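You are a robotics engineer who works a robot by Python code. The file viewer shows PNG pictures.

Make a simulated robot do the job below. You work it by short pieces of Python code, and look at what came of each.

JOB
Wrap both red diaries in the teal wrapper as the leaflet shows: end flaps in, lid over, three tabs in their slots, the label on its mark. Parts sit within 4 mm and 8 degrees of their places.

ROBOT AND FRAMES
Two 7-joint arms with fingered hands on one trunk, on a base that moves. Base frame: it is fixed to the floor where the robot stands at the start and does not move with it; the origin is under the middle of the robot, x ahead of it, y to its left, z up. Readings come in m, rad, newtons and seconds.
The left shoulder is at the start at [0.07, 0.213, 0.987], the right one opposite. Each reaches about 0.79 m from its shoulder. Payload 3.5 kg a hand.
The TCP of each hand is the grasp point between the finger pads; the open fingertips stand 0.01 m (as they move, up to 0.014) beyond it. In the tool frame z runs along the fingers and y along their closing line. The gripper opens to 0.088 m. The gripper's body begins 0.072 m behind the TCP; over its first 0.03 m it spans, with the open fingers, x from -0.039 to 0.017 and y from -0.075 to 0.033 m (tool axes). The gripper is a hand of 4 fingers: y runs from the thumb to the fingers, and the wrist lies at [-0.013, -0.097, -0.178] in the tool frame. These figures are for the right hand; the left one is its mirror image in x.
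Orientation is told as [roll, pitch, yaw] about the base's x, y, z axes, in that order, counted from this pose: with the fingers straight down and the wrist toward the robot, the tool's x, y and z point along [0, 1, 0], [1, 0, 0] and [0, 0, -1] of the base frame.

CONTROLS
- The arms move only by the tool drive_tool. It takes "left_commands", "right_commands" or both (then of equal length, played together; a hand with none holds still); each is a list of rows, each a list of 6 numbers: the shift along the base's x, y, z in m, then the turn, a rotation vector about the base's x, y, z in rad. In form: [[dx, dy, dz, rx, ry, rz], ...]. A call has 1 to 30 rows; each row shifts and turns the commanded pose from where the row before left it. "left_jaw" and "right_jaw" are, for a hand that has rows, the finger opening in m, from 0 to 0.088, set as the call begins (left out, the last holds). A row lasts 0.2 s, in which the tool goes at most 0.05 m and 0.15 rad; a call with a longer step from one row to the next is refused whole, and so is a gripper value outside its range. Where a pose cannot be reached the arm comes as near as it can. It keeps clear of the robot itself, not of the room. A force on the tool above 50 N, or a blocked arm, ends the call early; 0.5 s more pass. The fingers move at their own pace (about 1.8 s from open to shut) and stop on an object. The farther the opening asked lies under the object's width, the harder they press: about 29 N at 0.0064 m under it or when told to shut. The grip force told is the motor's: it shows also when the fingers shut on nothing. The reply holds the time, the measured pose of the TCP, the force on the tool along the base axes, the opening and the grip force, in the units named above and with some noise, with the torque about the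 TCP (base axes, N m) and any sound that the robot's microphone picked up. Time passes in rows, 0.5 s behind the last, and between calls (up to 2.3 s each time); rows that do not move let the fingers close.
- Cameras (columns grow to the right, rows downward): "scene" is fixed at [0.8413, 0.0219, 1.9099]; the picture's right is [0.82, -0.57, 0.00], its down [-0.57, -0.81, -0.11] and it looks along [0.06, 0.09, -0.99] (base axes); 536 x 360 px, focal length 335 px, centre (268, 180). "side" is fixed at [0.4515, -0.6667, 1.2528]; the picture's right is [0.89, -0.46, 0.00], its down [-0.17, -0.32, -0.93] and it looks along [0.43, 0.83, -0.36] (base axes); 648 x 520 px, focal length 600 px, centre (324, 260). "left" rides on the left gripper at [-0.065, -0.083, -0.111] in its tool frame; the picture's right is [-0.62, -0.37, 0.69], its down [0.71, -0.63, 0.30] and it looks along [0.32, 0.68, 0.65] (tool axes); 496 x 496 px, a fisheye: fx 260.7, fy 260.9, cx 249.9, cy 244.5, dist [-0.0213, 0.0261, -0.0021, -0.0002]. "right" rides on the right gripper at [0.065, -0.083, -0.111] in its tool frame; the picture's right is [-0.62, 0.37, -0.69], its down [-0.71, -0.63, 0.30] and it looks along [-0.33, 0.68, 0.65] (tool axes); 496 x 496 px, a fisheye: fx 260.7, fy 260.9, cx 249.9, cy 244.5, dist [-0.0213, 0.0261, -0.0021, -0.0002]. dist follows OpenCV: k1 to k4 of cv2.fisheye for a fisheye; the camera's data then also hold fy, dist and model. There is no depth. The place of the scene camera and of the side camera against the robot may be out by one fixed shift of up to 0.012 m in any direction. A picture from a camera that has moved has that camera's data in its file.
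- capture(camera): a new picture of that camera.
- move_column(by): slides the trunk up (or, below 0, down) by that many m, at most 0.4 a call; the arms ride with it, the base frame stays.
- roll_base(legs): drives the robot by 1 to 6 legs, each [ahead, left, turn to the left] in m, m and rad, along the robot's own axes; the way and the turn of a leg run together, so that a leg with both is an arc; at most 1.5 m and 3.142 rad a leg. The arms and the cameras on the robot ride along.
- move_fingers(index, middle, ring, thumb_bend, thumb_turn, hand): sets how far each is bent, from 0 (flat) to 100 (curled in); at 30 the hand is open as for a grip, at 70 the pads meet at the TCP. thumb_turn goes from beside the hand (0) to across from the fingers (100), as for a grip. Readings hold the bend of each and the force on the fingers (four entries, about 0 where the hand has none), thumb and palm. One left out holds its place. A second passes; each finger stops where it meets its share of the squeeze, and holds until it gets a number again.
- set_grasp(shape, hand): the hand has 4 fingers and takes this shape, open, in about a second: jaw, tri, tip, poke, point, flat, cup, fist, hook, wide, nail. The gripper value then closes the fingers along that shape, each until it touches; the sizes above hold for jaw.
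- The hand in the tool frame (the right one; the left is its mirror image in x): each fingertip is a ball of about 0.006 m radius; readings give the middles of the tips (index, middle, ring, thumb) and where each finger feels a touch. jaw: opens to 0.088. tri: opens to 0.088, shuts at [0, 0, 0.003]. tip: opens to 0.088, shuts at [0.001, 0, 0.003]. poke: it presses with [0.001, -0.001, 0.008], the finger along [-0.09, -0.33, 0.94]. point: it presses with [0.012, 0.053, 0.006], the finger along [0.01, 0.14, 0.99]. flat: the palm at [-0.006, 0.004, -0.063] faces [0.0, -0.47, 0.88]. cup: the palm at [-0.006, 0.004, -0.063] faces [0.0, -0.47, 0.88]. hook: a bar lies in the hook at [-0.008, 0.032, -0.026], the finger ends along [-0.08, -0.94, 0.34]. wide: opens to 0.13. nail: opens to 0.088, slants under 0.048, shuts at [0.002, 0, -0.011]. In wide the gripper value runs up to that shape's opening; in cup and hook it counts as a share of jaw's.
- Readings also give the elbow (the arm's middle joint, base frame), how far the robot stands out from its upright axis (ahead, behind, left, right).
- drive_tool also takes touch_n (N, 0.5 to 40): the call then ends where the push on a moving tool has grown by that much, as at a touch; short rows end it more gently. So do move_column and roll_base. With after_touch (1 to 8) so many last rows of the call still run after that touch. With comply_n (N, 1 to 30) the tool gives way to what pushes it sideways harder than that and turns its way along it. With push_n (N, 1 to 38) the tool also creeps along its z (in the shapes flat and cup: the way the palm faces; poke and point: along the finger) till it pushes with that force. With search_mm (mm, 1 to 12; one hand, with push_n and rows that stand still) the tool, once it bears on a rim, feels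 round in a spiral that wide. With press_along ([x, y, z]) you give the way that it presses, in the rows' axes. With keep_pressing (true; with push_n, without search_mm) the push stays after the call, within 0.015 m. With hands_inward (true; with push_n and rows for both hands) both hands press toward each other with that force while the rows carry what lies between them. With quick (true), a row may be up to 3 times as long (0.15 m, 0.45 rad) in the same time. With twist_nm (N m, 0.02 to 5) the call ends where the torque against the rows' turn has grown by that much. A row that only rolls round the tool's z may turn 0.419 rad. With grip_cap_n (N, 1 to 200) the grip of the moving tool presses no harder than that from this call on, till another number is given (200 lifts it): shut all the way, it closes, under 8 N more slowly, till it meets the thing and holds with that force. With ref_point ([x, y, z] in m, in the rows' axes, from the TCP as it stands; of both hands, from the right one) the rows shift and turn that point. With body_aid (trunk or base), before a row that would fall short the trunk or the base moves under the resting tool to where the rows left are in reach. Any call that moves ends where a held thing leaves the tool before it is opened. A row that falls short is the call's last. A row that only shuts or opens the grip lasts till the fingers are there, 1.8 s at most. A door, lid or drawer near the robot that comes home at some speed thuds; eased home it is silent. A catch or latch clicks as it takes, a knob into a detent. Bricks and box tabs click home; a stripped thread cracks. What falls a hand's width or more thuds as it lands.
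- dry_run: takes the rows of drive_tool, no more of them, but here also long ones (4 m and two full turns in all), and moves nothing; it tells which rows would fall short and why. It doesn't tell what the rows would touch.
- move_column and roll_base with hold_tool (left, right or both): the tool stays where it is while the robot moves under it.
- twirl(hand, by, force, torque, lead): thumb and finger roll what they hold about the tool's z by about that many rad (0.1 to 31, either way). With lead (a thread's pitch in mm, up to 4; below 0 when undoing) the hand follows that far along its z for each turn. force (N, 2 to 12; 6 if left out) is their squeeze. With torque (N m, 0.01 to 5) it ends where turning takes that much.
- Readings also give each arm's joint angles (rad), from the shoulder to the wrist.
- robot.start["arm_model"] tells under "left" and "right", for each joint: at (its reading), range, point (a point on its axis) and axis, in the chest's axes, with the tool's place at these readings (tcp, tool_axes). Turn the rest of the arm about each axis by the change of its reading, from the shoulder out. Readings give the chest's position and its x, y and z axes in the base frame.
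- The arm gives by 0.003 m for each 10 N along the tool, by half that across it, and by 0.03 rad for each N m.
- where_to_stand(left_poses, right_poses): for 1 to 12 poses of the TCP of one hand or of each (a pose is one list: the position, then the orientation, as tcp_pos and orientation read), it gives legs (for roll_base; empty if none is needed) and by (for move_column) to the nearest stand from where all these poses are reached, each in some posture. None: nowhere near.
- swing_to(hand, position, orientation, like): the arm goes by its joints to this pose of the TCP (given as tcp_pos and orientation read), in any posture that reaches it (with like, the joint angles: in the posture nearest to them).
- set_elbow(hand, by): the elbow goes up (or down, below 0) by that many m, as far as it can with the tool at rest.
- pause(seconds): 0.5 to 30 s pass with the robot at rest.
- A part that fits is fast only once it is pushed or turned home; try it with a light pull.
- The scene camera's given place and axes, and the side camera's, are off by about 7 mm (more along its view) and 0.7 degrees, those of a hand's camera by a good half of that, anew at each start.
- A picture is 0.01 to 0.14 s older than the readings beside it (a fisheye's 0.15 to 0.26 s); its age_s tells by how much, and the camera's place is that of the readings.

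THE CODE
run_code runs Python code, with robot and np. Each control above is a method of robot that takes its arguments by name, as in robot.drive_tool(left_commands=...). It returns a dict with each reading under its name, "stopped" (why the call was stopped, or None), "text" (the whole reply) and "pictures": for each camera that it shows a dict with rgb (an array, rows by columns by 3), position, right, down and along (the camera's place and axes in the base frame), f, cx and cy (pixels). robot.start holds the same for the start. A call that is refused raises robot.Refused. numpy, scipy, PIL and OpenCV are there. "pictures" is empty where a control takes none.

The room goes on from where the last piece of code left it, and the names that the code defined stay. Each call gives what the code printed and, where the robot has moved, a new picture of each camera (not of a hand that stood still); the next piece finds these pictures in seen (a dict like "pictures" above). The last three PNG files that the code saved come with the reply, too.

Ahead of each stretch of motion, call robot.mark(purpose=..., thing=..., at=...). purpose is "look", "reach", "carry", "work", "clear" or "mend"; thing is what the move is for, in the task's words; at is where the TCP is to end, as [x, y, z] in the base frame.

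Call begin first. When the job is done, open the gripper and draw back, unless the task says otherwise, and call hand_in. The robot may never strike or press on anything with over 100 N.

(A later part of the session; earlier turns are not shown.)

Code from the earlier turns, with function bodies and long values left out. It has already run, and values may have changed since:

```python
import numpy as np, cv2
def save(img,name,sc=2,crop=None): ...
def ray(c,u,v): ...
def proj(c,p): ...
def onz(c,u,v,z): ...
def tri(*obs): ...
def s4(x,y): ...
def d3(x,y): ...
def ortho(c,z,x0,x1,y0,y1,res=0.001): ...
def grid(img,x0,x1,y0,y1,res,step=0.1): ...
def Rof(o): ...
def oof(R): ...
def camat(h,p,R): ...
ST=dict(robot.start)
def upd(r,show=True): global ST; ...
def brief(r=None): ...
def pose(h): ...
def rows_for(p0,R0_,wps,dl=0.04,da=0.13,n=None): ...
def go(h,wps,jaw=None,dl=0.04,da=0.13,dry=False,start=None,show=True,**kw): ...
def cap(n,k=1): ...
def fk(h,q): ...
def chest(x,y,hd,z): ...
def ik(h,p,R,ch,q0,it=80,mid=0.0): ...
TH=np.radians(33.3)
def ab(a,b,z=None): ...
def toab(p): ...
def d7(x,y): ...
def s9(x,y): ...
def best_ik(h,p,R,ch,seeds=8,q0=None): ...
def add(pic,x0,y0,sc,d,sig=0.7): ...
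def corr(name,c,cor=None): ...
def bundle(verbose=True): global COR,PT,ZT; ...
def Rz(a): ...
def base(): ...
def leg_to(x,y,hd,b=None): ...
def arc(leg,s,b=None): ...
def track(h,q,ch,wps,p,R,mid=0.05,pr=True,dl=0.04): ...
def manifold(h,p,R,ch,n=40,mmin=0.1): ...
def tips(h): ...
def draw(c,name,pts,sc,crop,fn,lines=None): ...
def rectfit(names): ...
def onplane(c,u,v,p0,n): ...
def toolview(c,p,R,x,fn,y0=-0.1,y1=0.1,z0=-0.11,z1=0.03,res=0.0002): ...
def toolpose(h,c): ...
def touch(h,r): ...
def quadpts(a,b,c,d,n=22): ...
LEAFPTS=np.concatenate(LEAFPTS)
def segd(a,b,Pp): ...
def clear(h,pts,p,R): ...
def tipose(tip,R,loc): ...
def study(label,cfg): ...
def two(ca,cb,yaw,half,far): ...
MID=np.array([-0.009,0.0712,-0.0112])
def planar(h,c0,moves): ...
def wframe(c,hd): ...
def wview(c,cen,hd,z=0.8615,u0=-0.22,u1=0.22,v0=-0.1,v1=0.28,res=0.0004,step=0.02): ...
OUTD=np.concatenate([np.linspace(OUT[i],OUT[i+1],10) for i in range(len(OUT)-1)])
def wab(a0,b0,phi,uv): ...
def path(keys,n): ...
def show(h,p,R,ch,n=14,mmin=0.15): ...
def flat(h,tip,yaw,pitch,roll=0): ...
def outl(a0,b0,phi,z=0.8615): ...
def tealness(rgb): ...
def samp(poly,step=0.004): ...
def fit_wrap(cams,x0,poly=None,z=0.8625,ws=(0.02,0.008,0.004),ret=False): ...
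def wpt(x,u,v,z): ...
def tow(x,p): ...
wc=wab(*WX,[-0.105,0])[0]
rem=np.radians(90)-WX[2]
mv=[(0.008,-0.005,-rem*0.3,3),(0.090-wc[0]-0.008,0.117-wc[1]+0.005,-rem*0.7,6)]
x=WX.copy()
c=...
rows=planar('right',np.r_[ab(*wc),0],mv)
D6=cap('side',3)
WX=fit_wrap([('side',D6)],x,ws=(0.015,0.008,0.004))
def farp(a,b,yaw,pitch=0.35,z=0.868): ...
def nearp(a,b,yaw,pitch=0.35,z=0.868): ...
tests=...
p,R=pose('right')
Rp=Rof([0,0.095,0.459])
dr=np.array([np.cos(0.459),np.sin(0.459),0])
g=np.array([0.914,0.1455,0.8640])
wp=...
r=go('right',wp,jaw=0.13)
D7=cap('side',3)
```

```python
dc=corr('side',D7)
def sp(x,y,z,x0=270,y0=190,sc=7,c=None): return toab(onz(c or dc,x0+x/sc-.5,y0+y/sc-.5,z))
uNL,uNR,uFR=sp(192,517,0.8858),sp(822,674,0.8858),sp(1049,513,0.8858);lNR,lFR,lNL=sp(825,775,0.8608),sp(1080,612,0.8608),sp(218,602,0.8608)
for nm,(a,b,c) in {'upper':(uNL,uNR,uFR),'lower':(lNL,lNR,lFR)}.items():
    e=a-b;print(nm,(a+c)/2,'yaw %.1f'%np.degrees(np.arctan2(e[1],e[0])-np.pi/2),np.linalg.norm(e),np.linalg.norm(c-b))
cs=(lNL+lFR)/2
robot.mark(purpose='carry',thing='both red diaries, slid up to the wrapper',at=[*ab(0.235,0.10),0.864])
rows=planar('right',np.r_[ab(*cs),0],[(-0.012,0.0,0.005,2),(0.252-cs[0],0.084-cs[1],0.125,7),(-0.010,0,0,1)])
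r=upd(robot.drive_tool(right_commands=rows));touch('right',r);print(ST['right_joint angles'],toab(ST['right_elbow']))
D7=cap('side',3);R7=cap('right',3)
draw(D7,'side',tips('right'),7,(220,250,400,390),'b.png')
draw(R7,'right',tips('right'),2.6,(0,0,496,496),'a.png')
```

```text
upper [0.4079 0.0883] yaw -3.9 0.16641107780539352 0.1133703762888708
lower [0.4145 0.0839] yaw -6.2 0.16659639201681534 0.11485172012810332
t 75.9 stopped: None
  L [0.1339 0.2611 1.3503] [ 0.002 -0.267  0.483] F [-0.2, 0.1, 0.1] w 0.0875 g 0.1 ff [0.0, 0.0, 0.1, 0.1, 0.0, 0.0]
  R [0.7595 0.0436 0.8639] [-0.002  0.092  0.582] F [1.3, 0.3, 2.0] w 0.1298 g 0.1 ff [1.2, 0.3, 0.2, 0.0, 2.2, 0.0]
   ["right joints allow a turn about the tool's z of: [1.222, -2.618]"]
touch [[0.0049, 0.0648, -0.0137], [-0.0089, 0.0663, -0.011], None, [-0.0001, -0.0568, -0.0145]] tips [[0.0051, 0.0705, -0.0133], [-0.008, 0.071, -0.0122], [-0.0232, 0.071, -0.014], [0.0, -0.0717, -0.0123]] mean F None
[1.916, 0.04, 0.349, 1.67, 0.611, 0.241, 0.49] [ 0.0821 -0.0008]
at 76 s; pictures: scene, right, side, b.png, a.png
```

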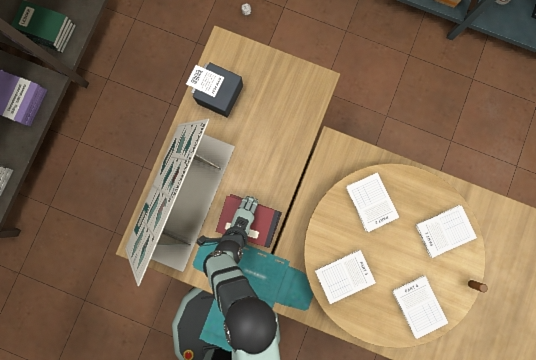

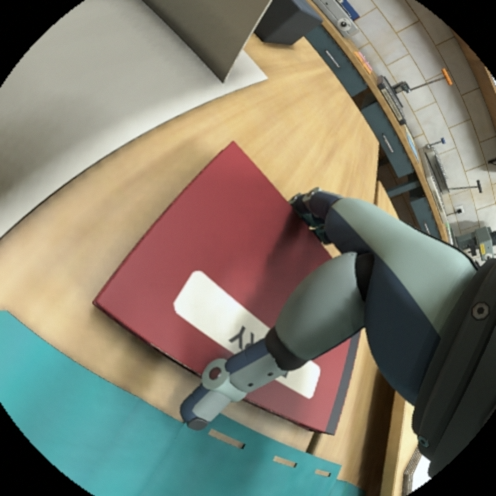

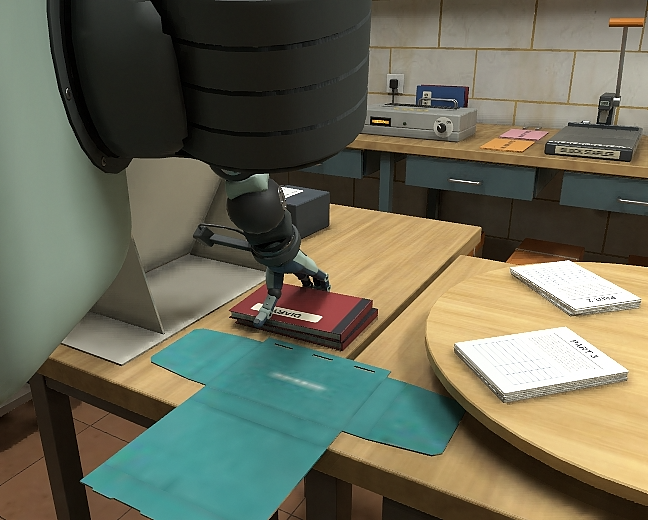

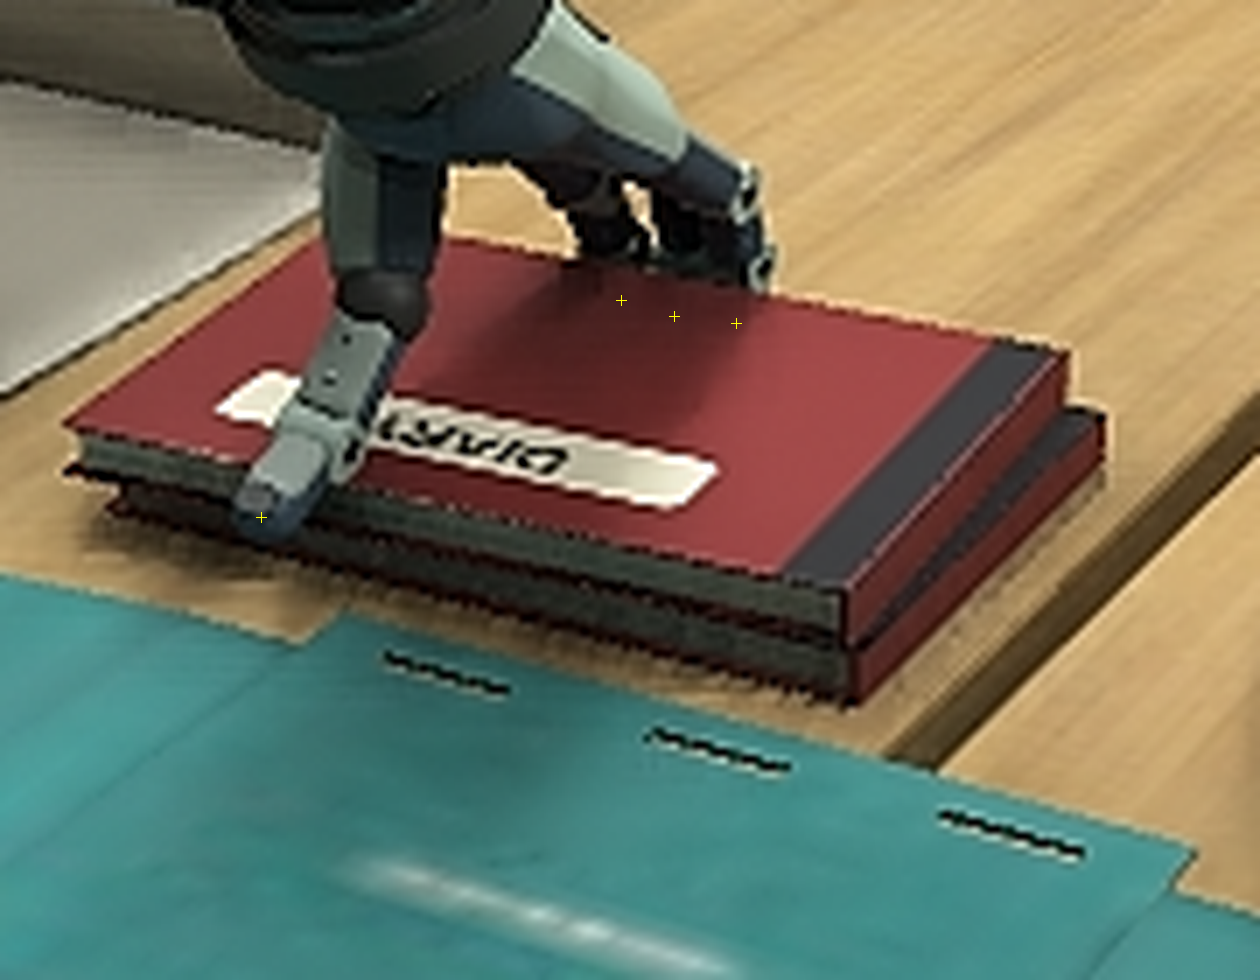

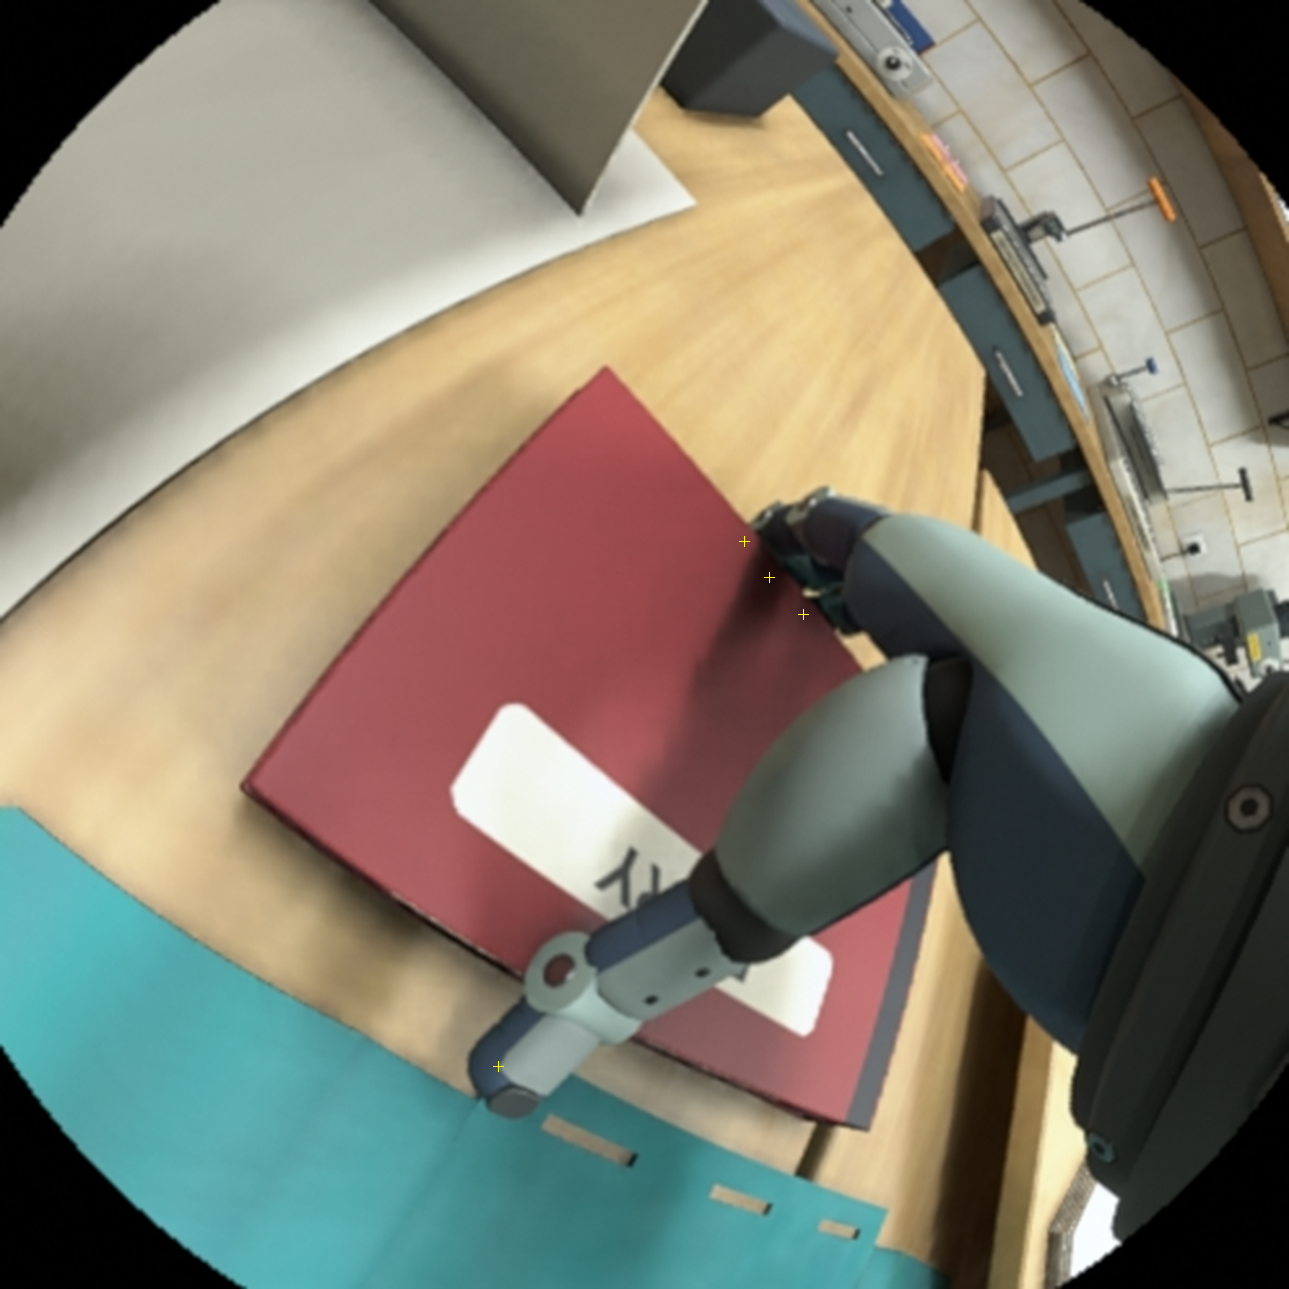

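```python
dc=corr('side',D7)
def sp(x,y,z,x0=220,y0=250,sc=7,c=None): return toab(onz(c or dc,x0+x/sc-.5,y0+y/sc-.5,z))
uNL,uNR,uFR=sp(62,423,0.8858),sp(846,592,0.8858),sp(1070,353,0.8858);lNR,lFR,lNL=sp(851,708,0.8608),sp(1106,458,0.8608),sp(103,513,0.8608)
for nm,(a,b,c) in {'upper':(uNL,uNR,uFR),'lower':(lNL,lNR,lFR)}.items():
    e=a-b;print(nm,(a+c)/2,'yaw %.1f'%np.degrees(np.arctan2(e[1],e[0])-np.pi/2),np.linalg.norm(e),np.linalg.norm(c-b))
print([np.r_[toab(t),t[2]] for t in tips('right')])
robot.mark(purpose='reach',thing='both red diaries, far side',at=list(farp(0.306,0.085,0.0,0.28)[0]))
g,Rg=farp(0.312,0.085,0.01,0.28,0.871)
r=go('right',[(g,Rg,3)]);print([np.r_[toab(t),t[2]] for t in tips('right')])
B3=np.r_[ab(-0.39,0.0),TH+0.28]
upd(robot.roll_base(legs=[leg_to(*B3)],hold_tool='right'));print(toab(base()),base()[2]-TH,ST['right_joint angles'],[np.r_[toab(t),t[2]] for t in tips('right')])
def curch(): return np.array(ST['chest position']),np.array(ST['chest axes']).T
def armpts(h,q,ch=None):
    c,C=ch or curch();t,T,pts,_=fk(h,q);return C@t+c,C@T,pts@C.T+c
def swing_check(h,q1,q0=None):
    q0=np.array(ST[h+'_joint angles']) if q0 is None else q0
    for s in np.linspace(0,1,9):
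        p,R,pts=armpts(h,q0+(q1-q0)*s);print('  ',toab(p).round(2),p[2].round(2),'elb',toab(pts[3]).round(2),pts[3][2].round(2),'clr %.3f'%clear(h,pts,p,R))
p,R=nearp(0.03,0.085,-0.25,0.35,0.95);show('left',p,R,curch(),14,0.08)
q,e,_=ik('left',p,R,curch(),[2.1,-0.1,0.7,1.9,0.5,0,-0.1]);print(q,e);swing_check('left',q)
```

```text
upper [0.226  0.0867] yaw 4.9 0.1672250866373587 0.11285426257006767
lower [0.2348 0.0838] yaw 1.8 0.16721435658174638 0.11660563930407775
[array([0.2952, 0.1173, 0.8707]), array([0.2956, 0.1042, 0.8695]), array([0.2958, 0.089 , 0.8714]), array([0.1535, 0.1121, 0.8827])]
t 77.0 stopped: None
  L [0.1339 0.2606 1.3504] [ 0.002 -0.267  0.483] F [0.5, 0.4, 0.6] w 0.0875 g 0.1 ff [0.0, 0.0, 0.0, 0.1, 0.0, 0.1]
  R [0.783  0.0352 0.8786] [0.004 0.281 0.593] F [0.1, -0.6, -0.5] w 0.1298 g 0.0 ff [0.0, 0.0, 0.0, 0.0, 0.1, 0.0]
   ["right joints allow a turn about the tool's z of: [1.571, -2.094]"]
[array([0.309 , 0.0981, 0.8713]), array([0.3116, 0.0843, 0.8698]), array([0.3112, 0.0698, 0.8723]), array([0.1745, 0.0901, 0.9104])]
t 79.3 stopped: None
  L [0.2292 0.247  1.3511] [ 0.001 -0.268  0.265] F [0.5, 0.2, 0.5] w 0.0875 g 0.0 ff [0.1, 0.1, 0.0, 0.0, 0.1, 0.0]
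  R [0.7822 0.0368 0.8787] [-0.002  0.276  0.592] F [0.3, -0.1, -0.3] w 0.1298 g 0.1 ff [0.0, 0.1, 0.0, 0.0, 0.1, 0.0]
[-0.3903  0.002 ] 0.28080535908588833 [1.714, -0.171, 0.311, 0.887, 0.48, -0.421, 0.145] [array([0.3092, 0.0999, 0.8717]), array([0.3119, 0.0861, 0.8703]), array([0.3114, 0.0716, 0.8729]), array([0.1745, 0.092 , 0.9102])]
   0.37 [ 1.96  0.12  1.09  2.15  0.97  0.18 -0.14] elb [-0.12  0.31] 1.34 clr 0.109
   0.33 [ 2.23 -0.07  0.81  2.17  0.57  0.12 -0.04] elb [-0.14  0.26] 1.4 clr 0.122
[ 2.2494 -0.0938  0.7842  2.1693  0.5361  0.1123 -0.0286] 0.00011398396910746703
   [-0.11  0.57] 1.35 elb [-0.38  0.44] 1.45 clr 0.352
   [-0.02  0.52] 1.35 elb [-0.35  0.42] 1.46 clr 0.352
   [0.05 0.46] 1.33 elb [-0.31  0.4 ] 1.47 clr 0.317
   [0.1  0.39] 1.28 elb [-0.28  0.38] 1.47 clr 0.235
   [0.13 0.31] 1.21 elb [-0.24  0.35] 1.47 clr 0.132
   [0.12 0.24] 1.13 elb [-0.21  0.33] 1.46 clr 0.025
   [0.08 0.17] 1.05 elb [-0.18  0.3 ] 1.44 clr 0.008
   [0.01 0.13] 0.99 elb [-0.16  0.28] 1.43 clr 0.058
   [-0.06  0.1 ] 0.95 elb [-0.14  0.25] 1.4 clr 0.123
at 79 s; pictures: scene, right, left, side
```

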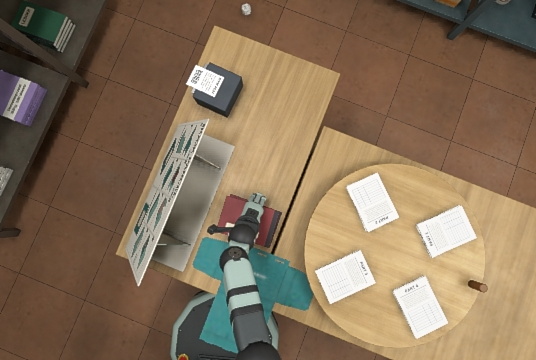

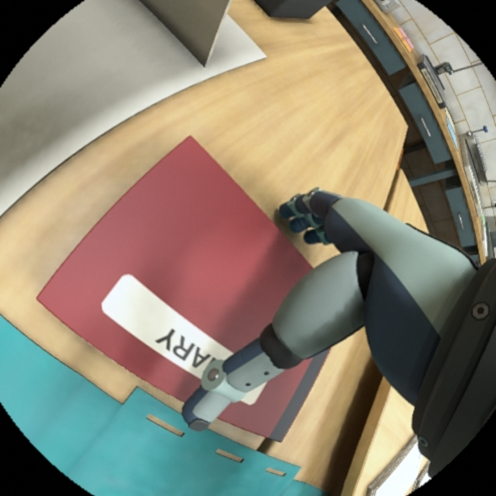

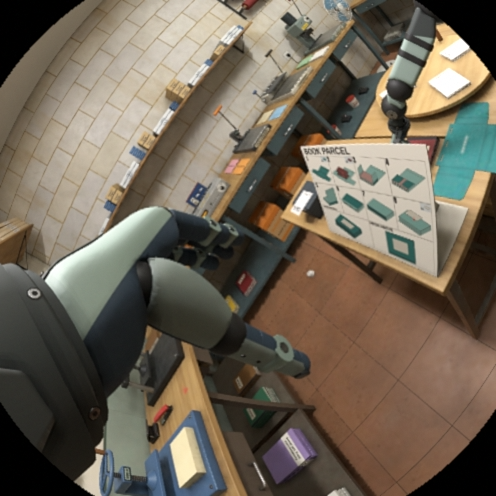

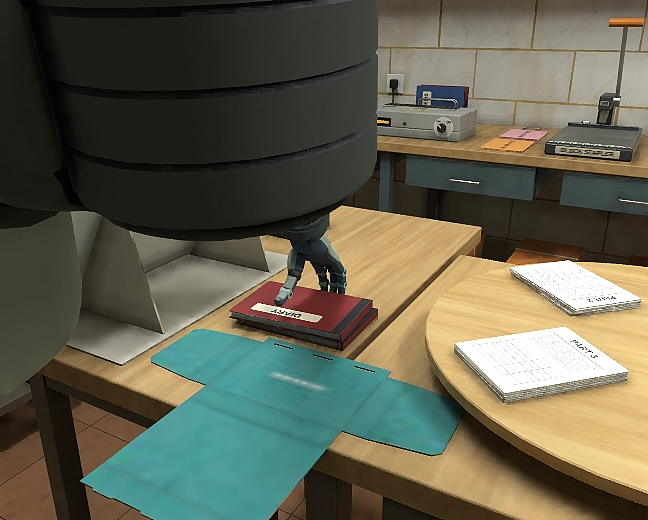

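```python
pL,RL=nearp(0.06,0.085,-0.25,0.35,0.92)
wp=[(ab(-0.05,0.38,1.27),Rof([0,-0.25,TH-0.3])),(ab(-0.04,0.2,1.18),Rof([0,-0.15,TH-0.3])),(ab(-0.05,0.13,1.05),Rof([0,0.1,TH-0.28])),(pL,RL)]
go('left',wp,dry=True,dl=0.048)
p,R=pose('left');out=track('left',np.array(ST['left_joint angles']),curch(),wp,p,R,dl=0.048)
rows=rows_for(p,R,wp,0.048)
for (q,e,pts) in out:
    p_,R_,_=armpts('left',q);print(round(clear('left',pts,p_,R_),3),round(e,3),end=' | ')
```

```text
17 left hand would fall short: row 8, 9, 10, 11, 12, 13, 14 (row 8: the arm would meet the robot's body; short by 0.037 m and 0.017 rad; another posture of the arm reaches the last pose; with body_aid the robot looks for a place from which the rows are in reach)
left fingertips at the last pose, as now bent (base frame): [[0.596, -0.1, 0.904], [0.592, -0.087, 0.903], [0.588, -0.073, 0.905], [0.507, -0.125, 0.939]]
  err 0.009 marg 0.04 [ 2.89 -0.14 -0.98  2.03 -1.35 -0.33 -0.51] elbow [-0.29  0.24] 1.52
  err 0.044 marg 0.04 [ 2.93 -0.36 -0.43  2.41 -1.05  0.06 -0.51] elbow [-0.27  0.16] 1.51
  err 0.039 marg 0.04 [ 2.89 -0.36  0.36  2.4  -0.26  0.18 -0.02] elbow [-0.26  0.14] 1.49
  err 0.000 marg 0.04 [ 2.3  -0.36  0.5   2.03  0.16  0.07  0.02] elbow [-0.14  0.18] 1.4
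0.352 0.009 | 0.336 0.0 | 0.296 0.0 | 0.258 0.0 | 0.221 0.0 | 0.188 0.0 | 0.158 0.0 | 0.127 0.017 | 0.096 0.032 | 0.07 0.044 | 0.049 0.039 | 0.049 0.029 | 0.068 0.014 | 0.09 0.0 | 0.098 0.0 | 0.107 0.0 | 0.106 0.0 |
at 79 s; pictures: scene, side
```

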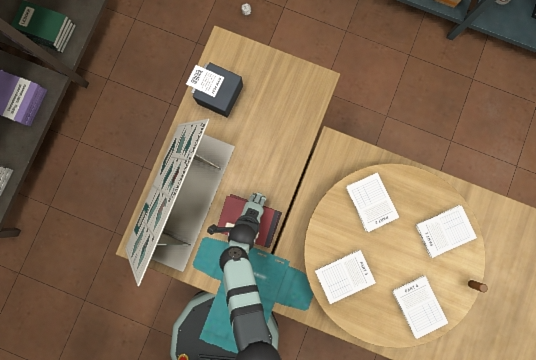

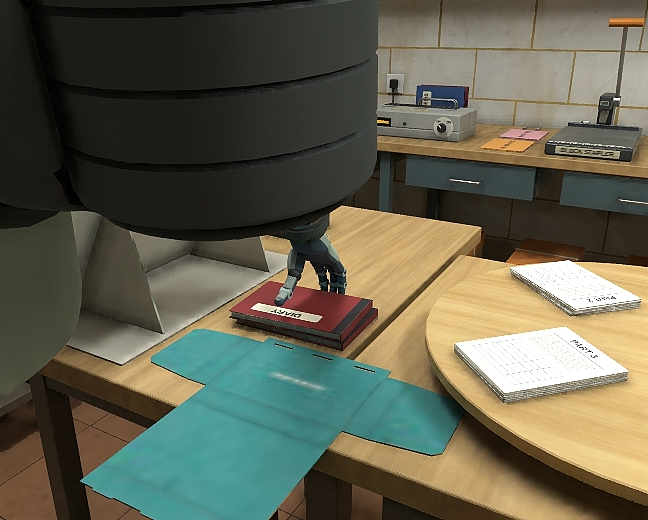

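```python
_,_,rp=armpts('right',ST['right_joint angles']);pr,Rr_=pose('right')
RPTS=np.concatenate([np.linspace(rp[1],rp[3],12),np.linspace(rp[3],rp[5],12),np.linspace(rp[5],pr,8)])
def swing_clear(h,q1,q0=None,other=None):
    q0=np.array(ST[h+'_joint angles']) if q0 is None else q0;m=9;mo=9
    for s in np.linspace(0,1,21):
        p,R,pts=armpts(h,q0+(q1-q0)*s);tip=p+R@[0,0.06,0];th=p+R@[0,-0.05,0]
        m=min(m,clear(h,pts,p,R),segd(tip,th,LEAFPTS)-0.012)
        if other is not None:
            cam=p+R@np.array([-0.068 if h=='left' else 0.068,-0.088,-0.116]);mo=min(mo,segd(pts[3],pts[5],other)-0.1,segd(pts[5],tip,other)-0.09,segd(cam,cam,other)-0.075)
    return m,mo
for a_,b_,z_,pit,yw in [(0.0,0.12,1.12,0.2,-0.4),(0.03,0.1,1.15,0.2,-0.5),(-0.04,0.08,1.05,0.4,-0.4),(-0.1,0.1,0.93,0.6,-0.3),(-0.1,0.05,0.95,0.6,-0.4),(-0.12,0.2,0.92,0.6,-0.2),(-0.12,0.35,0.93,0.5,0.0)]:
    p=ab(a_,b_,z_);R=Rof([0,pit,TH+yw]);ms=manifold('left',p,R,curch(),14,0.05)
    res=sorted([(swing_clear('left',q,other=RPTS),q) for m,q,pts in ms],key=lambda x:-x[0][0])
    print(a_,b_,z_,[(np.round(c,3).tolist(),q.round(2).tolist()) for c,q in res[:2]])
```

```text
0.0 0.12 1.12 [([0.09, -0.002], [2.69, 0.1, 0.74, 2.07, 0.34, -0.3, -0.29]), ([0.048, -0.009], [2.12, 0.37, 1.49, 2.01, 1.21, -0.13, -0.53])]
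0.03 0.1 1.15 [([0.086, -0.035], [2.36, 0.24, 1.2, 1.84, 0.88, -0.35, -0.6]), ([0.083, -0.036], [2.31, 0.26, 1.27, 1.83, 0.96, -0.32, -0.63])]
-0.04 0.08 1.05 [([0.05, -0.009], [2.28, 0.08, 1.12, 2.02, 0.84, -0.24, -0.29]), ([0.024, -0.006], [2.05, 0.15, 1.37, 1.99, 1.17, -0.16, -0.37])]
-0.1 0.1 0.93 [([0.017, 0.02], [2.34, -0.35, 0.58, 2.09, 0.2, -0.16, 0.02]), ([0.016, 0.021], [2.33, -0.34, 0.59, 2.09, 0.22, -0.16, 0.01])]
-0.1 0.05 0.95 [([-0.011, 0.009], [1.98, -0.12, 1.11, 1.97, 0.95, -0.15, -0.2]), ([-0.012, 0.009], [1.98, -0.11, 1.12, 1.97, 0.96, -0.15, -0.2])]
-0.12 0.2 0.92 [([-0.036, 0.136], [1.83, 0.44, 1.05, 2.21, 1.09, 0.09, -0.36]), ([-0.036, 0.124], [2.19, 0.1, 0.54, 2.24, 0.48, 0.01, -0.24])]
-0.12 0.35 0.93 [([0.001, 0.267], [2.33, 0.59, 0.23, 2.21, 0.48, 0.04, -0.62]), ([-0.018, 0.217], [1.65, 1.08, 1.32, 2.17, 1.3, 0.17, -0.78])]
at 79 s; pictures: none, as the robot has not moved
```

```python
wp=[(ab(-0.08,0.56,1.15),Rof([0,0.1,TH+0.05])),(ab(-0.11,0.42,0.96),Rof([0,0.45,TH+0.1])),(ab(-0.115,0.26,0.915),Rof([0,0.55,TH-0.0])),(ab(-0.08,0.13,0.915),Rof([0,0.45,TH-0.2])),(pL,RL)]
go('left',wp,dry=True,dl=0.048)
p,R=pose('left');out=track('left',np.array(ST['left_joint angles']),curch(),wp,p,R,dl=0.048)
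for (q,e,pts) in out:
    p_,R_,_=armpts('left',q);print(round(clear('left',pts,p_,R_),3),round(e,3),end=' | ')
```

```text
19 every row is in reach
left fingertips at the last pose, as now bent (base frame): [[0.596, -0.1, 0.904], [0.592, -0.087, 0.903], [0.588, -0.073, 0.906], [0.507, -0.125, 0.939]]
  err 0.000 marg 0.04 [ 2.5   0.15 -1.09  1.66 -1.12 -0.37 -0.4 ] elbow [-0.23  0.35] 1.46
  err 0.000 marg 0.18 [ 2.12 -0.22 -0.85  2.08 -0.89 -0.03 -0.34] elbow [-0.12  0.26] 1.37
  err 0.000 marg 0.04 [ 2.28 -0.36 -0.15  2.25 -0.35  0.07 -0.09] elbow [-0.13  0.2 ] 1.4
  err 0.000 marg 0.04 [ 2.33 -0.36  0.43  2.16  0.09  0.08  0.06] elbow [-0.14  0.18] 1.41
  err 0.000 marg 0.04 [ 2.3  -0.36  0.5   2.03  0.16  0.07  0.02] elbow [-0.14  0.18] 1.4
0.352 0.0 | 0.352 0.0 | 0.332 0.0 | 0.307 0.0 | 0.282 0.0 | 0.239 0.0 | 0.196 0.0 | 0.153 0.0 | 0.113 0.0 | 0.075 0.0 | 0.045 0.0 | 0.029 0.0 | 0.036 0.0 | 0.056 0.0 | 0.065 0.0 | 0.077 0.0 | 0.101 0.0 | 0.102 0.0 | 0.106 0.0 |
at 79 s; pictures: scene, side
```

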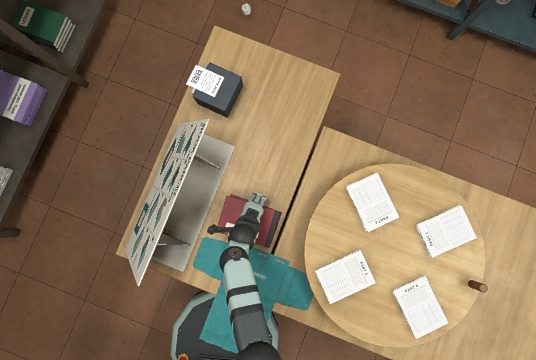

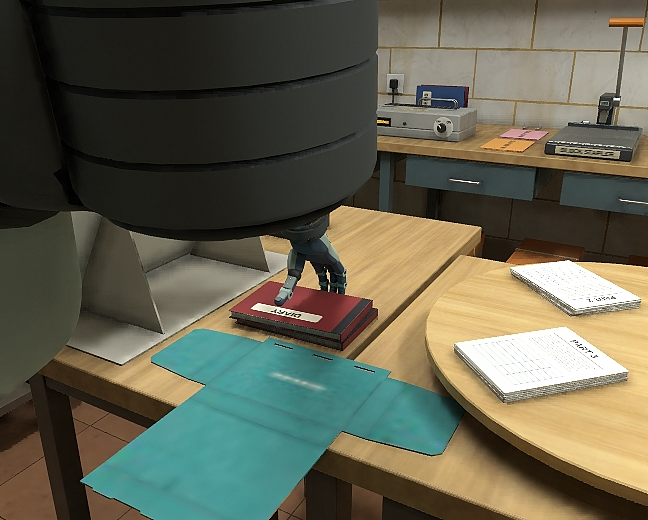

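```python
wp=[(ab(-0.085,0.56,1.13),Rof([0,0.1,TH+0.05])),(ab(-0.13,0.43,0.93),Rof([0,0.45,TH+0.1])),(ab(-0.135,0.27,0.89),Rof([0,0.5,TH-0.0])),(ab(-0.09,0.15,0.915),Rof([0,0.42,TH-0.2])),(pL,RL)]
d=go('left',wp,dry=True,dl=0.048)
p,R=pose('left');out=track('left',np.array(ST['left_joint angles']),curch(),wp,p,R,dl=0.048,pr=False)
cl_=min(clear('left',pts,*armpts('left',q)[:2]) for q,e,pts in out);print(cl_)
if 'every row is in reach' in d['text'] and cl_>0.035:
    robot.mark(purpose='reach',thing='both red diaries, near side',at=list(nearp(0.17,0.085,-0.2)[0]))
    go('left',wp,dl=0.048)
    r=upd(robot.set_grasp(shape='flat',hand='left'));print(ST['left_fingertips'],ST['left_bend'],ST['left_joint angles'],toab(ST['left_elbow']),[np.r_[toab(t),t[2]] for t in tips('left')])
    L3=cap('left',3);D8=cap('side',3)
    draw(L3,'left',list(tips('left'))+list(tips('right')),2.6,(0,0,496,496),'a.png',[outl(*WX,0.8625)])
    draw(D8,'side',tips('left'),4,(60,200,400,450),'b.png')
```

```text
20 every row is in reach
left fingertips at the last pose, as now bent (base frame): [[0.596, -0.1, 0.904], [0.592, -0.086, 0.903], [0.588, -0.073, 0.906], [0.507, -0.125, 0.939]]
0.04866254077552685
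t 84.4 stopped: None
  L [ 0.5533 -0.109   0.924 ] [-0.003  0.351  0.333] F [-0.5, -0.7, -0.3] w 0.0875 g 0.2 ff [0.0, 0.1, 0.1, 0.1, 0.0, 0.1]
  R [0.7834 0.0367 0.8793] [0.    0.276 0.592] F [-0.2, 0.8, 0.3] w 0.1298 g 0.0 ff [0.0, 0.1, 0.0, 0.1, 0.0, 0.1]
   ["left joints allow a turn about the tool's z of: [2.094, -0.175]"]
t 85.3 stopped: None
  L [ 0.5515 -0.1095  0.9245] [-0.001  0.351  0.333] F [0.2, 0.8, 0.1] w 0.0 g 0.0 ff [0.0, 0.0, 0.1, 0.0, 0.0, 0.1]
  R [0.7834 0.0368 0.8794] [0.    0.276 0.592] F [0.5, 0.8, -0.6] w 0.1298 g 0.1 ff [0.1, 0.0, 0.0, 0.0, 0.1, 0.0]
[[-0.009, 0.0763, -0.0159], [0.0092, 0.0861, -0.0132], [0.0268, 0.0785, -0.0172], [-0.0405, 0.043, -0.0373]] [3.0, 2.0, 3.0, 33.0, 13.0] [2.218, -0.213, 0.634, 2.039, 0.374, 0.094, -0.052] [-0.1303  0.2183] [array([0.0385, 0.0707, 0.9132]), array([0.0509, 0.0863, 0.9073]), array([0.0497, 0.1048, 0.9136]), array([0.0076, 0.0461, 0.9448])]
at 85 s; pictures: scene, left, side, a.png, b.png
```

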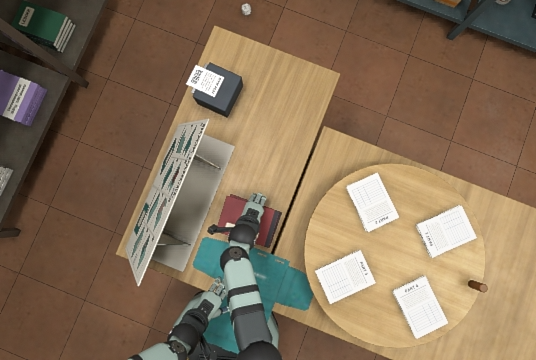

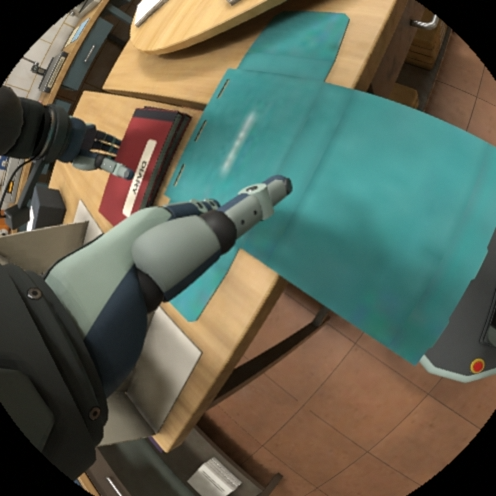

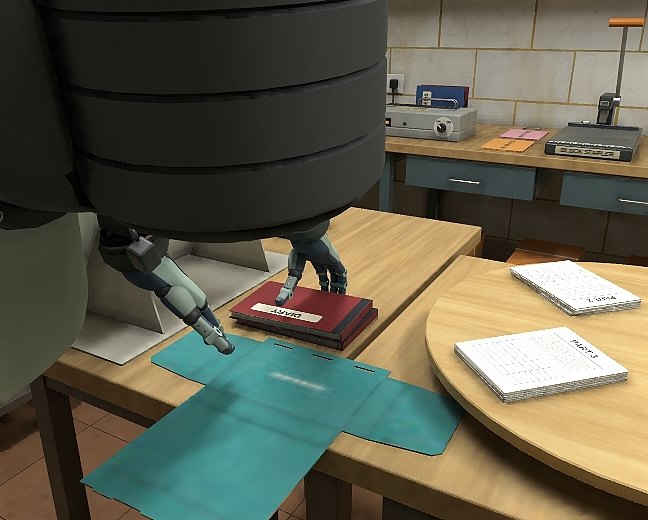

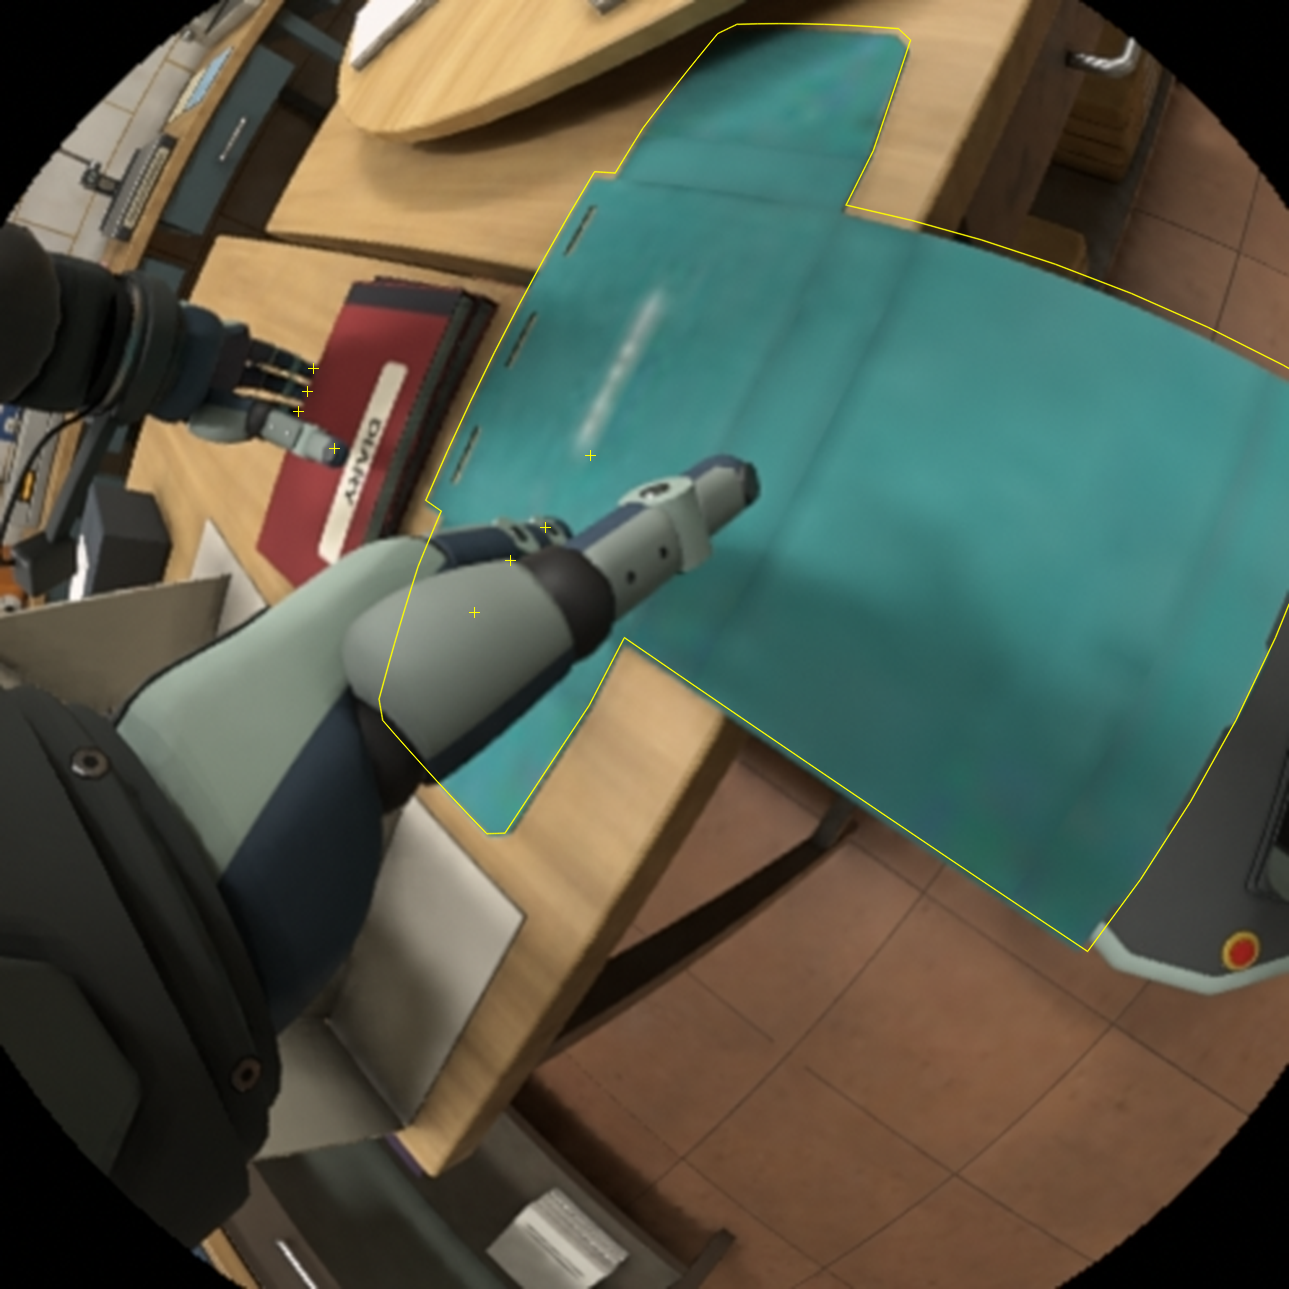

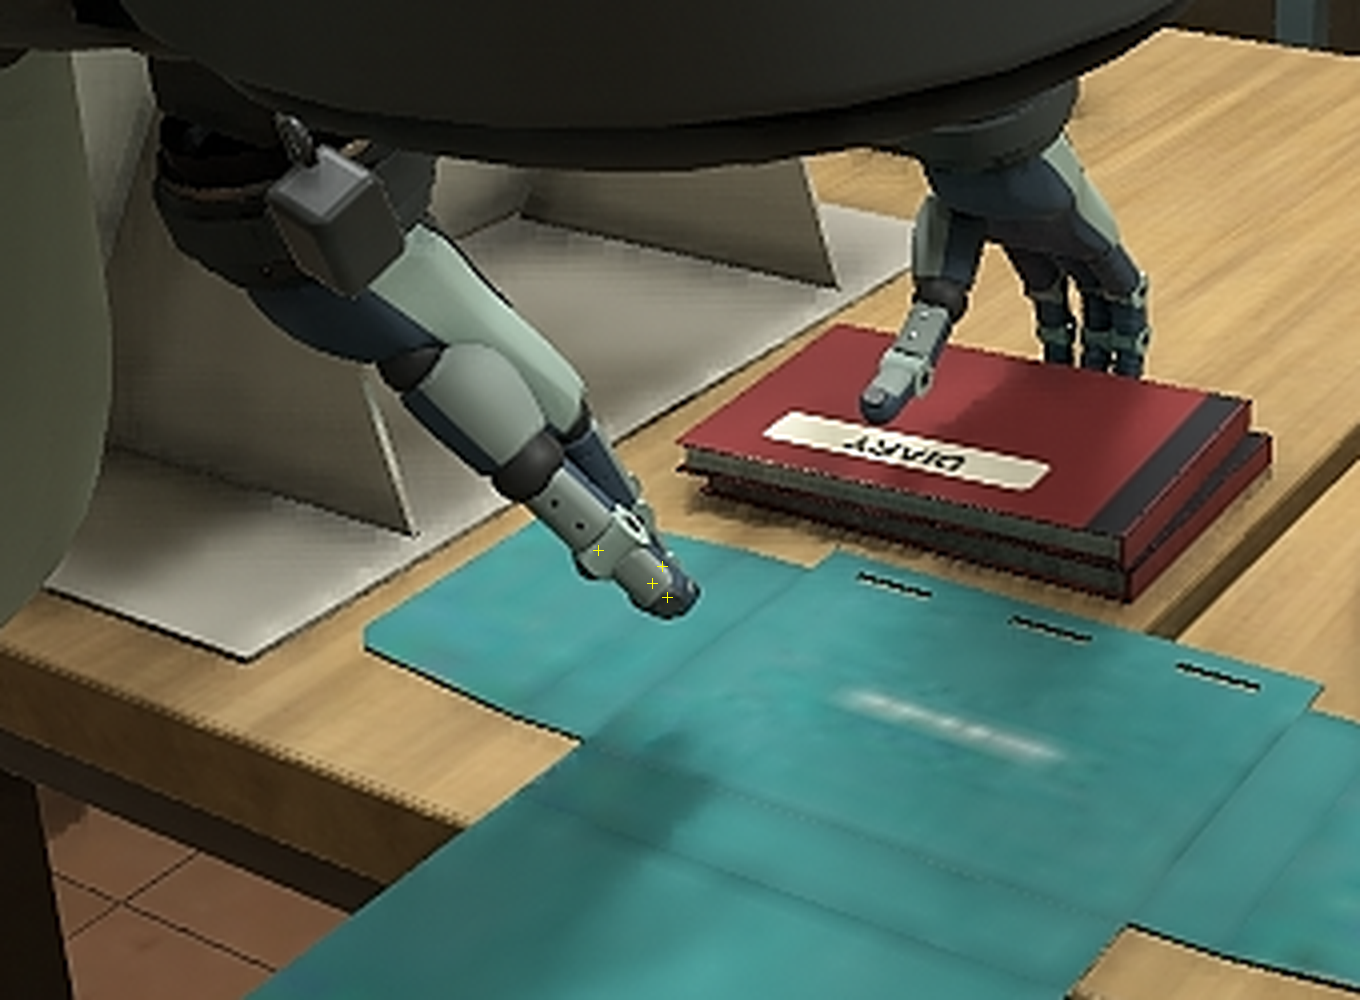

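```python
def go2(wl,wr,n=None,dry=False,show=True,dl=0.04,da=0.13,**kw):
    # wl, wr: equally long lists of (pos,R) or None; each leg gets the same number of rows
    (pl,Rl),(pr,Rr)=pose('left'),pose('right');L_=[];R_=[]
    for i,(a,b) in enumerate(zip(wl,wr)):
        a=a or (pl,Rl);b=b or (pr,Rr)
        k=n[i] if n else max(len(rows_for(pl,Rl,[a[:2]],dl,da)),len(rows_for(pr,Rr,[b[:2]],dl,da)))
        L_+=rows_for(pl,Rl,[(a[0],a[1],k)]);R_+=rows_for(pr,Rr,[(b[0],b[1],k)]);pl,Rl,pr,Rr=a[0],a[1],b[0],b[1]
    if dry:
        r=robot.dry_run(left_commands=L_,right_commands=R_);print(len(L_),r['text']);return r
    return upd(robot.drive_tool(left_commands=L_,right_commands=R_,**kw),show)
def tipsab(h): print(h,[np.r_[toab(t),t[2]].round(4).tolist() for t in tips(h)])
FL_=np.array([0.0092,0.0861,-0.0132])
wl=[nearp(0.135,0.115,-0.17,0.28,0.885),nearp(0.150,0.115,-0.15,0.27,0.880)]
wr=[farp(0.305,0.085,0.025,0.38,0.870),farp(0.2995,0.085,0.025,0.38,0.8685)]
d=go2(wl,wr,[3,2],dry=True)
if 'short' not in d['text']:
    r=go2(wl,wr,[3,2]);touch('left',r);touch('right',r);tipsab('left');tipsab('right')
    L3=cap('left',3);D8=cap('side',3)
    draw(L3,'left',list(tips('left'))+list(tips('right')),2.6,(0,0,496,496),'a.png',[outl(*WX,0.8625)])
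    draw(D8,'side',list(tips('left'))+list(tips('right')),6,(170,230,400,400),'b.png')
```

```text
5 every row is in reach
left fingertips at the last pose, as now bent (base frame): [[0.697, -0.015, 0.884], [0.697, 0.005, 0.879], [0.684, 0.019, 0.884], [0.685, -0.055, 0.913]]
right fingertips at the last pose, as now bent (base frame): [[0.828, 0.074, 0.87], [0.836, 0.062, 0.868], [0.845, 0.051, 0.871], [0.724, -0.006, 0.923]]
t 87.3 stopped: None
  L [ 0.6224 -0.0389  0.8892] [0.005 0.271 0.428] F [0.0, -0.1, -0.8] w 0.0 g 0.0 ff [0.1, 0.0, 0.0, 0.0, 0.1, 0.0]
  R [0.7744 0.0289 0.8847] [-0.002  0.383  0.608] F [-0.5, -0.1, -0.2] w 0.1298 g 0.0 ff [0.0, 0.1, 0.0, 0.0, 0.1, 0.0]
   ["left joints allow a turn about the tool's z of: [1.571, -0.524]", "right joints allow a turn about the tool's z of: [0.349, -1.047]"]
touch None tips [[-0.0093, 0.077, -0.0156], [0.0089, 0.089, -0.0164], [0.027, 0.0822, -0.0204], [-0.0341, 0.0476, -0.0392]] mean F None
touch None tips [[0.0051, 0.0695, -0.0124], [-0.0087, 0.0723, -0.0117], [-0.0232, 0.071, -0.014], [-0.0013, -0.0707, -0.0127]] mean F None
left [[0.1399, 0.0972, 0.8836], [0.1544, 0.1134, 0.8812], [0.1517, 0.1321, 0.887], [0.1143, 0.076, 0.9141]]
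right [[0.2971, 0.0986, 0.8702], [0.2998, 0.0849, 0.8685], [0.2999, 0.0704, 0.8712], [0.1674, 0.0888, 0.9229]]
at 87 s; pictures: scene, right, left, side, a.png, b.png
```

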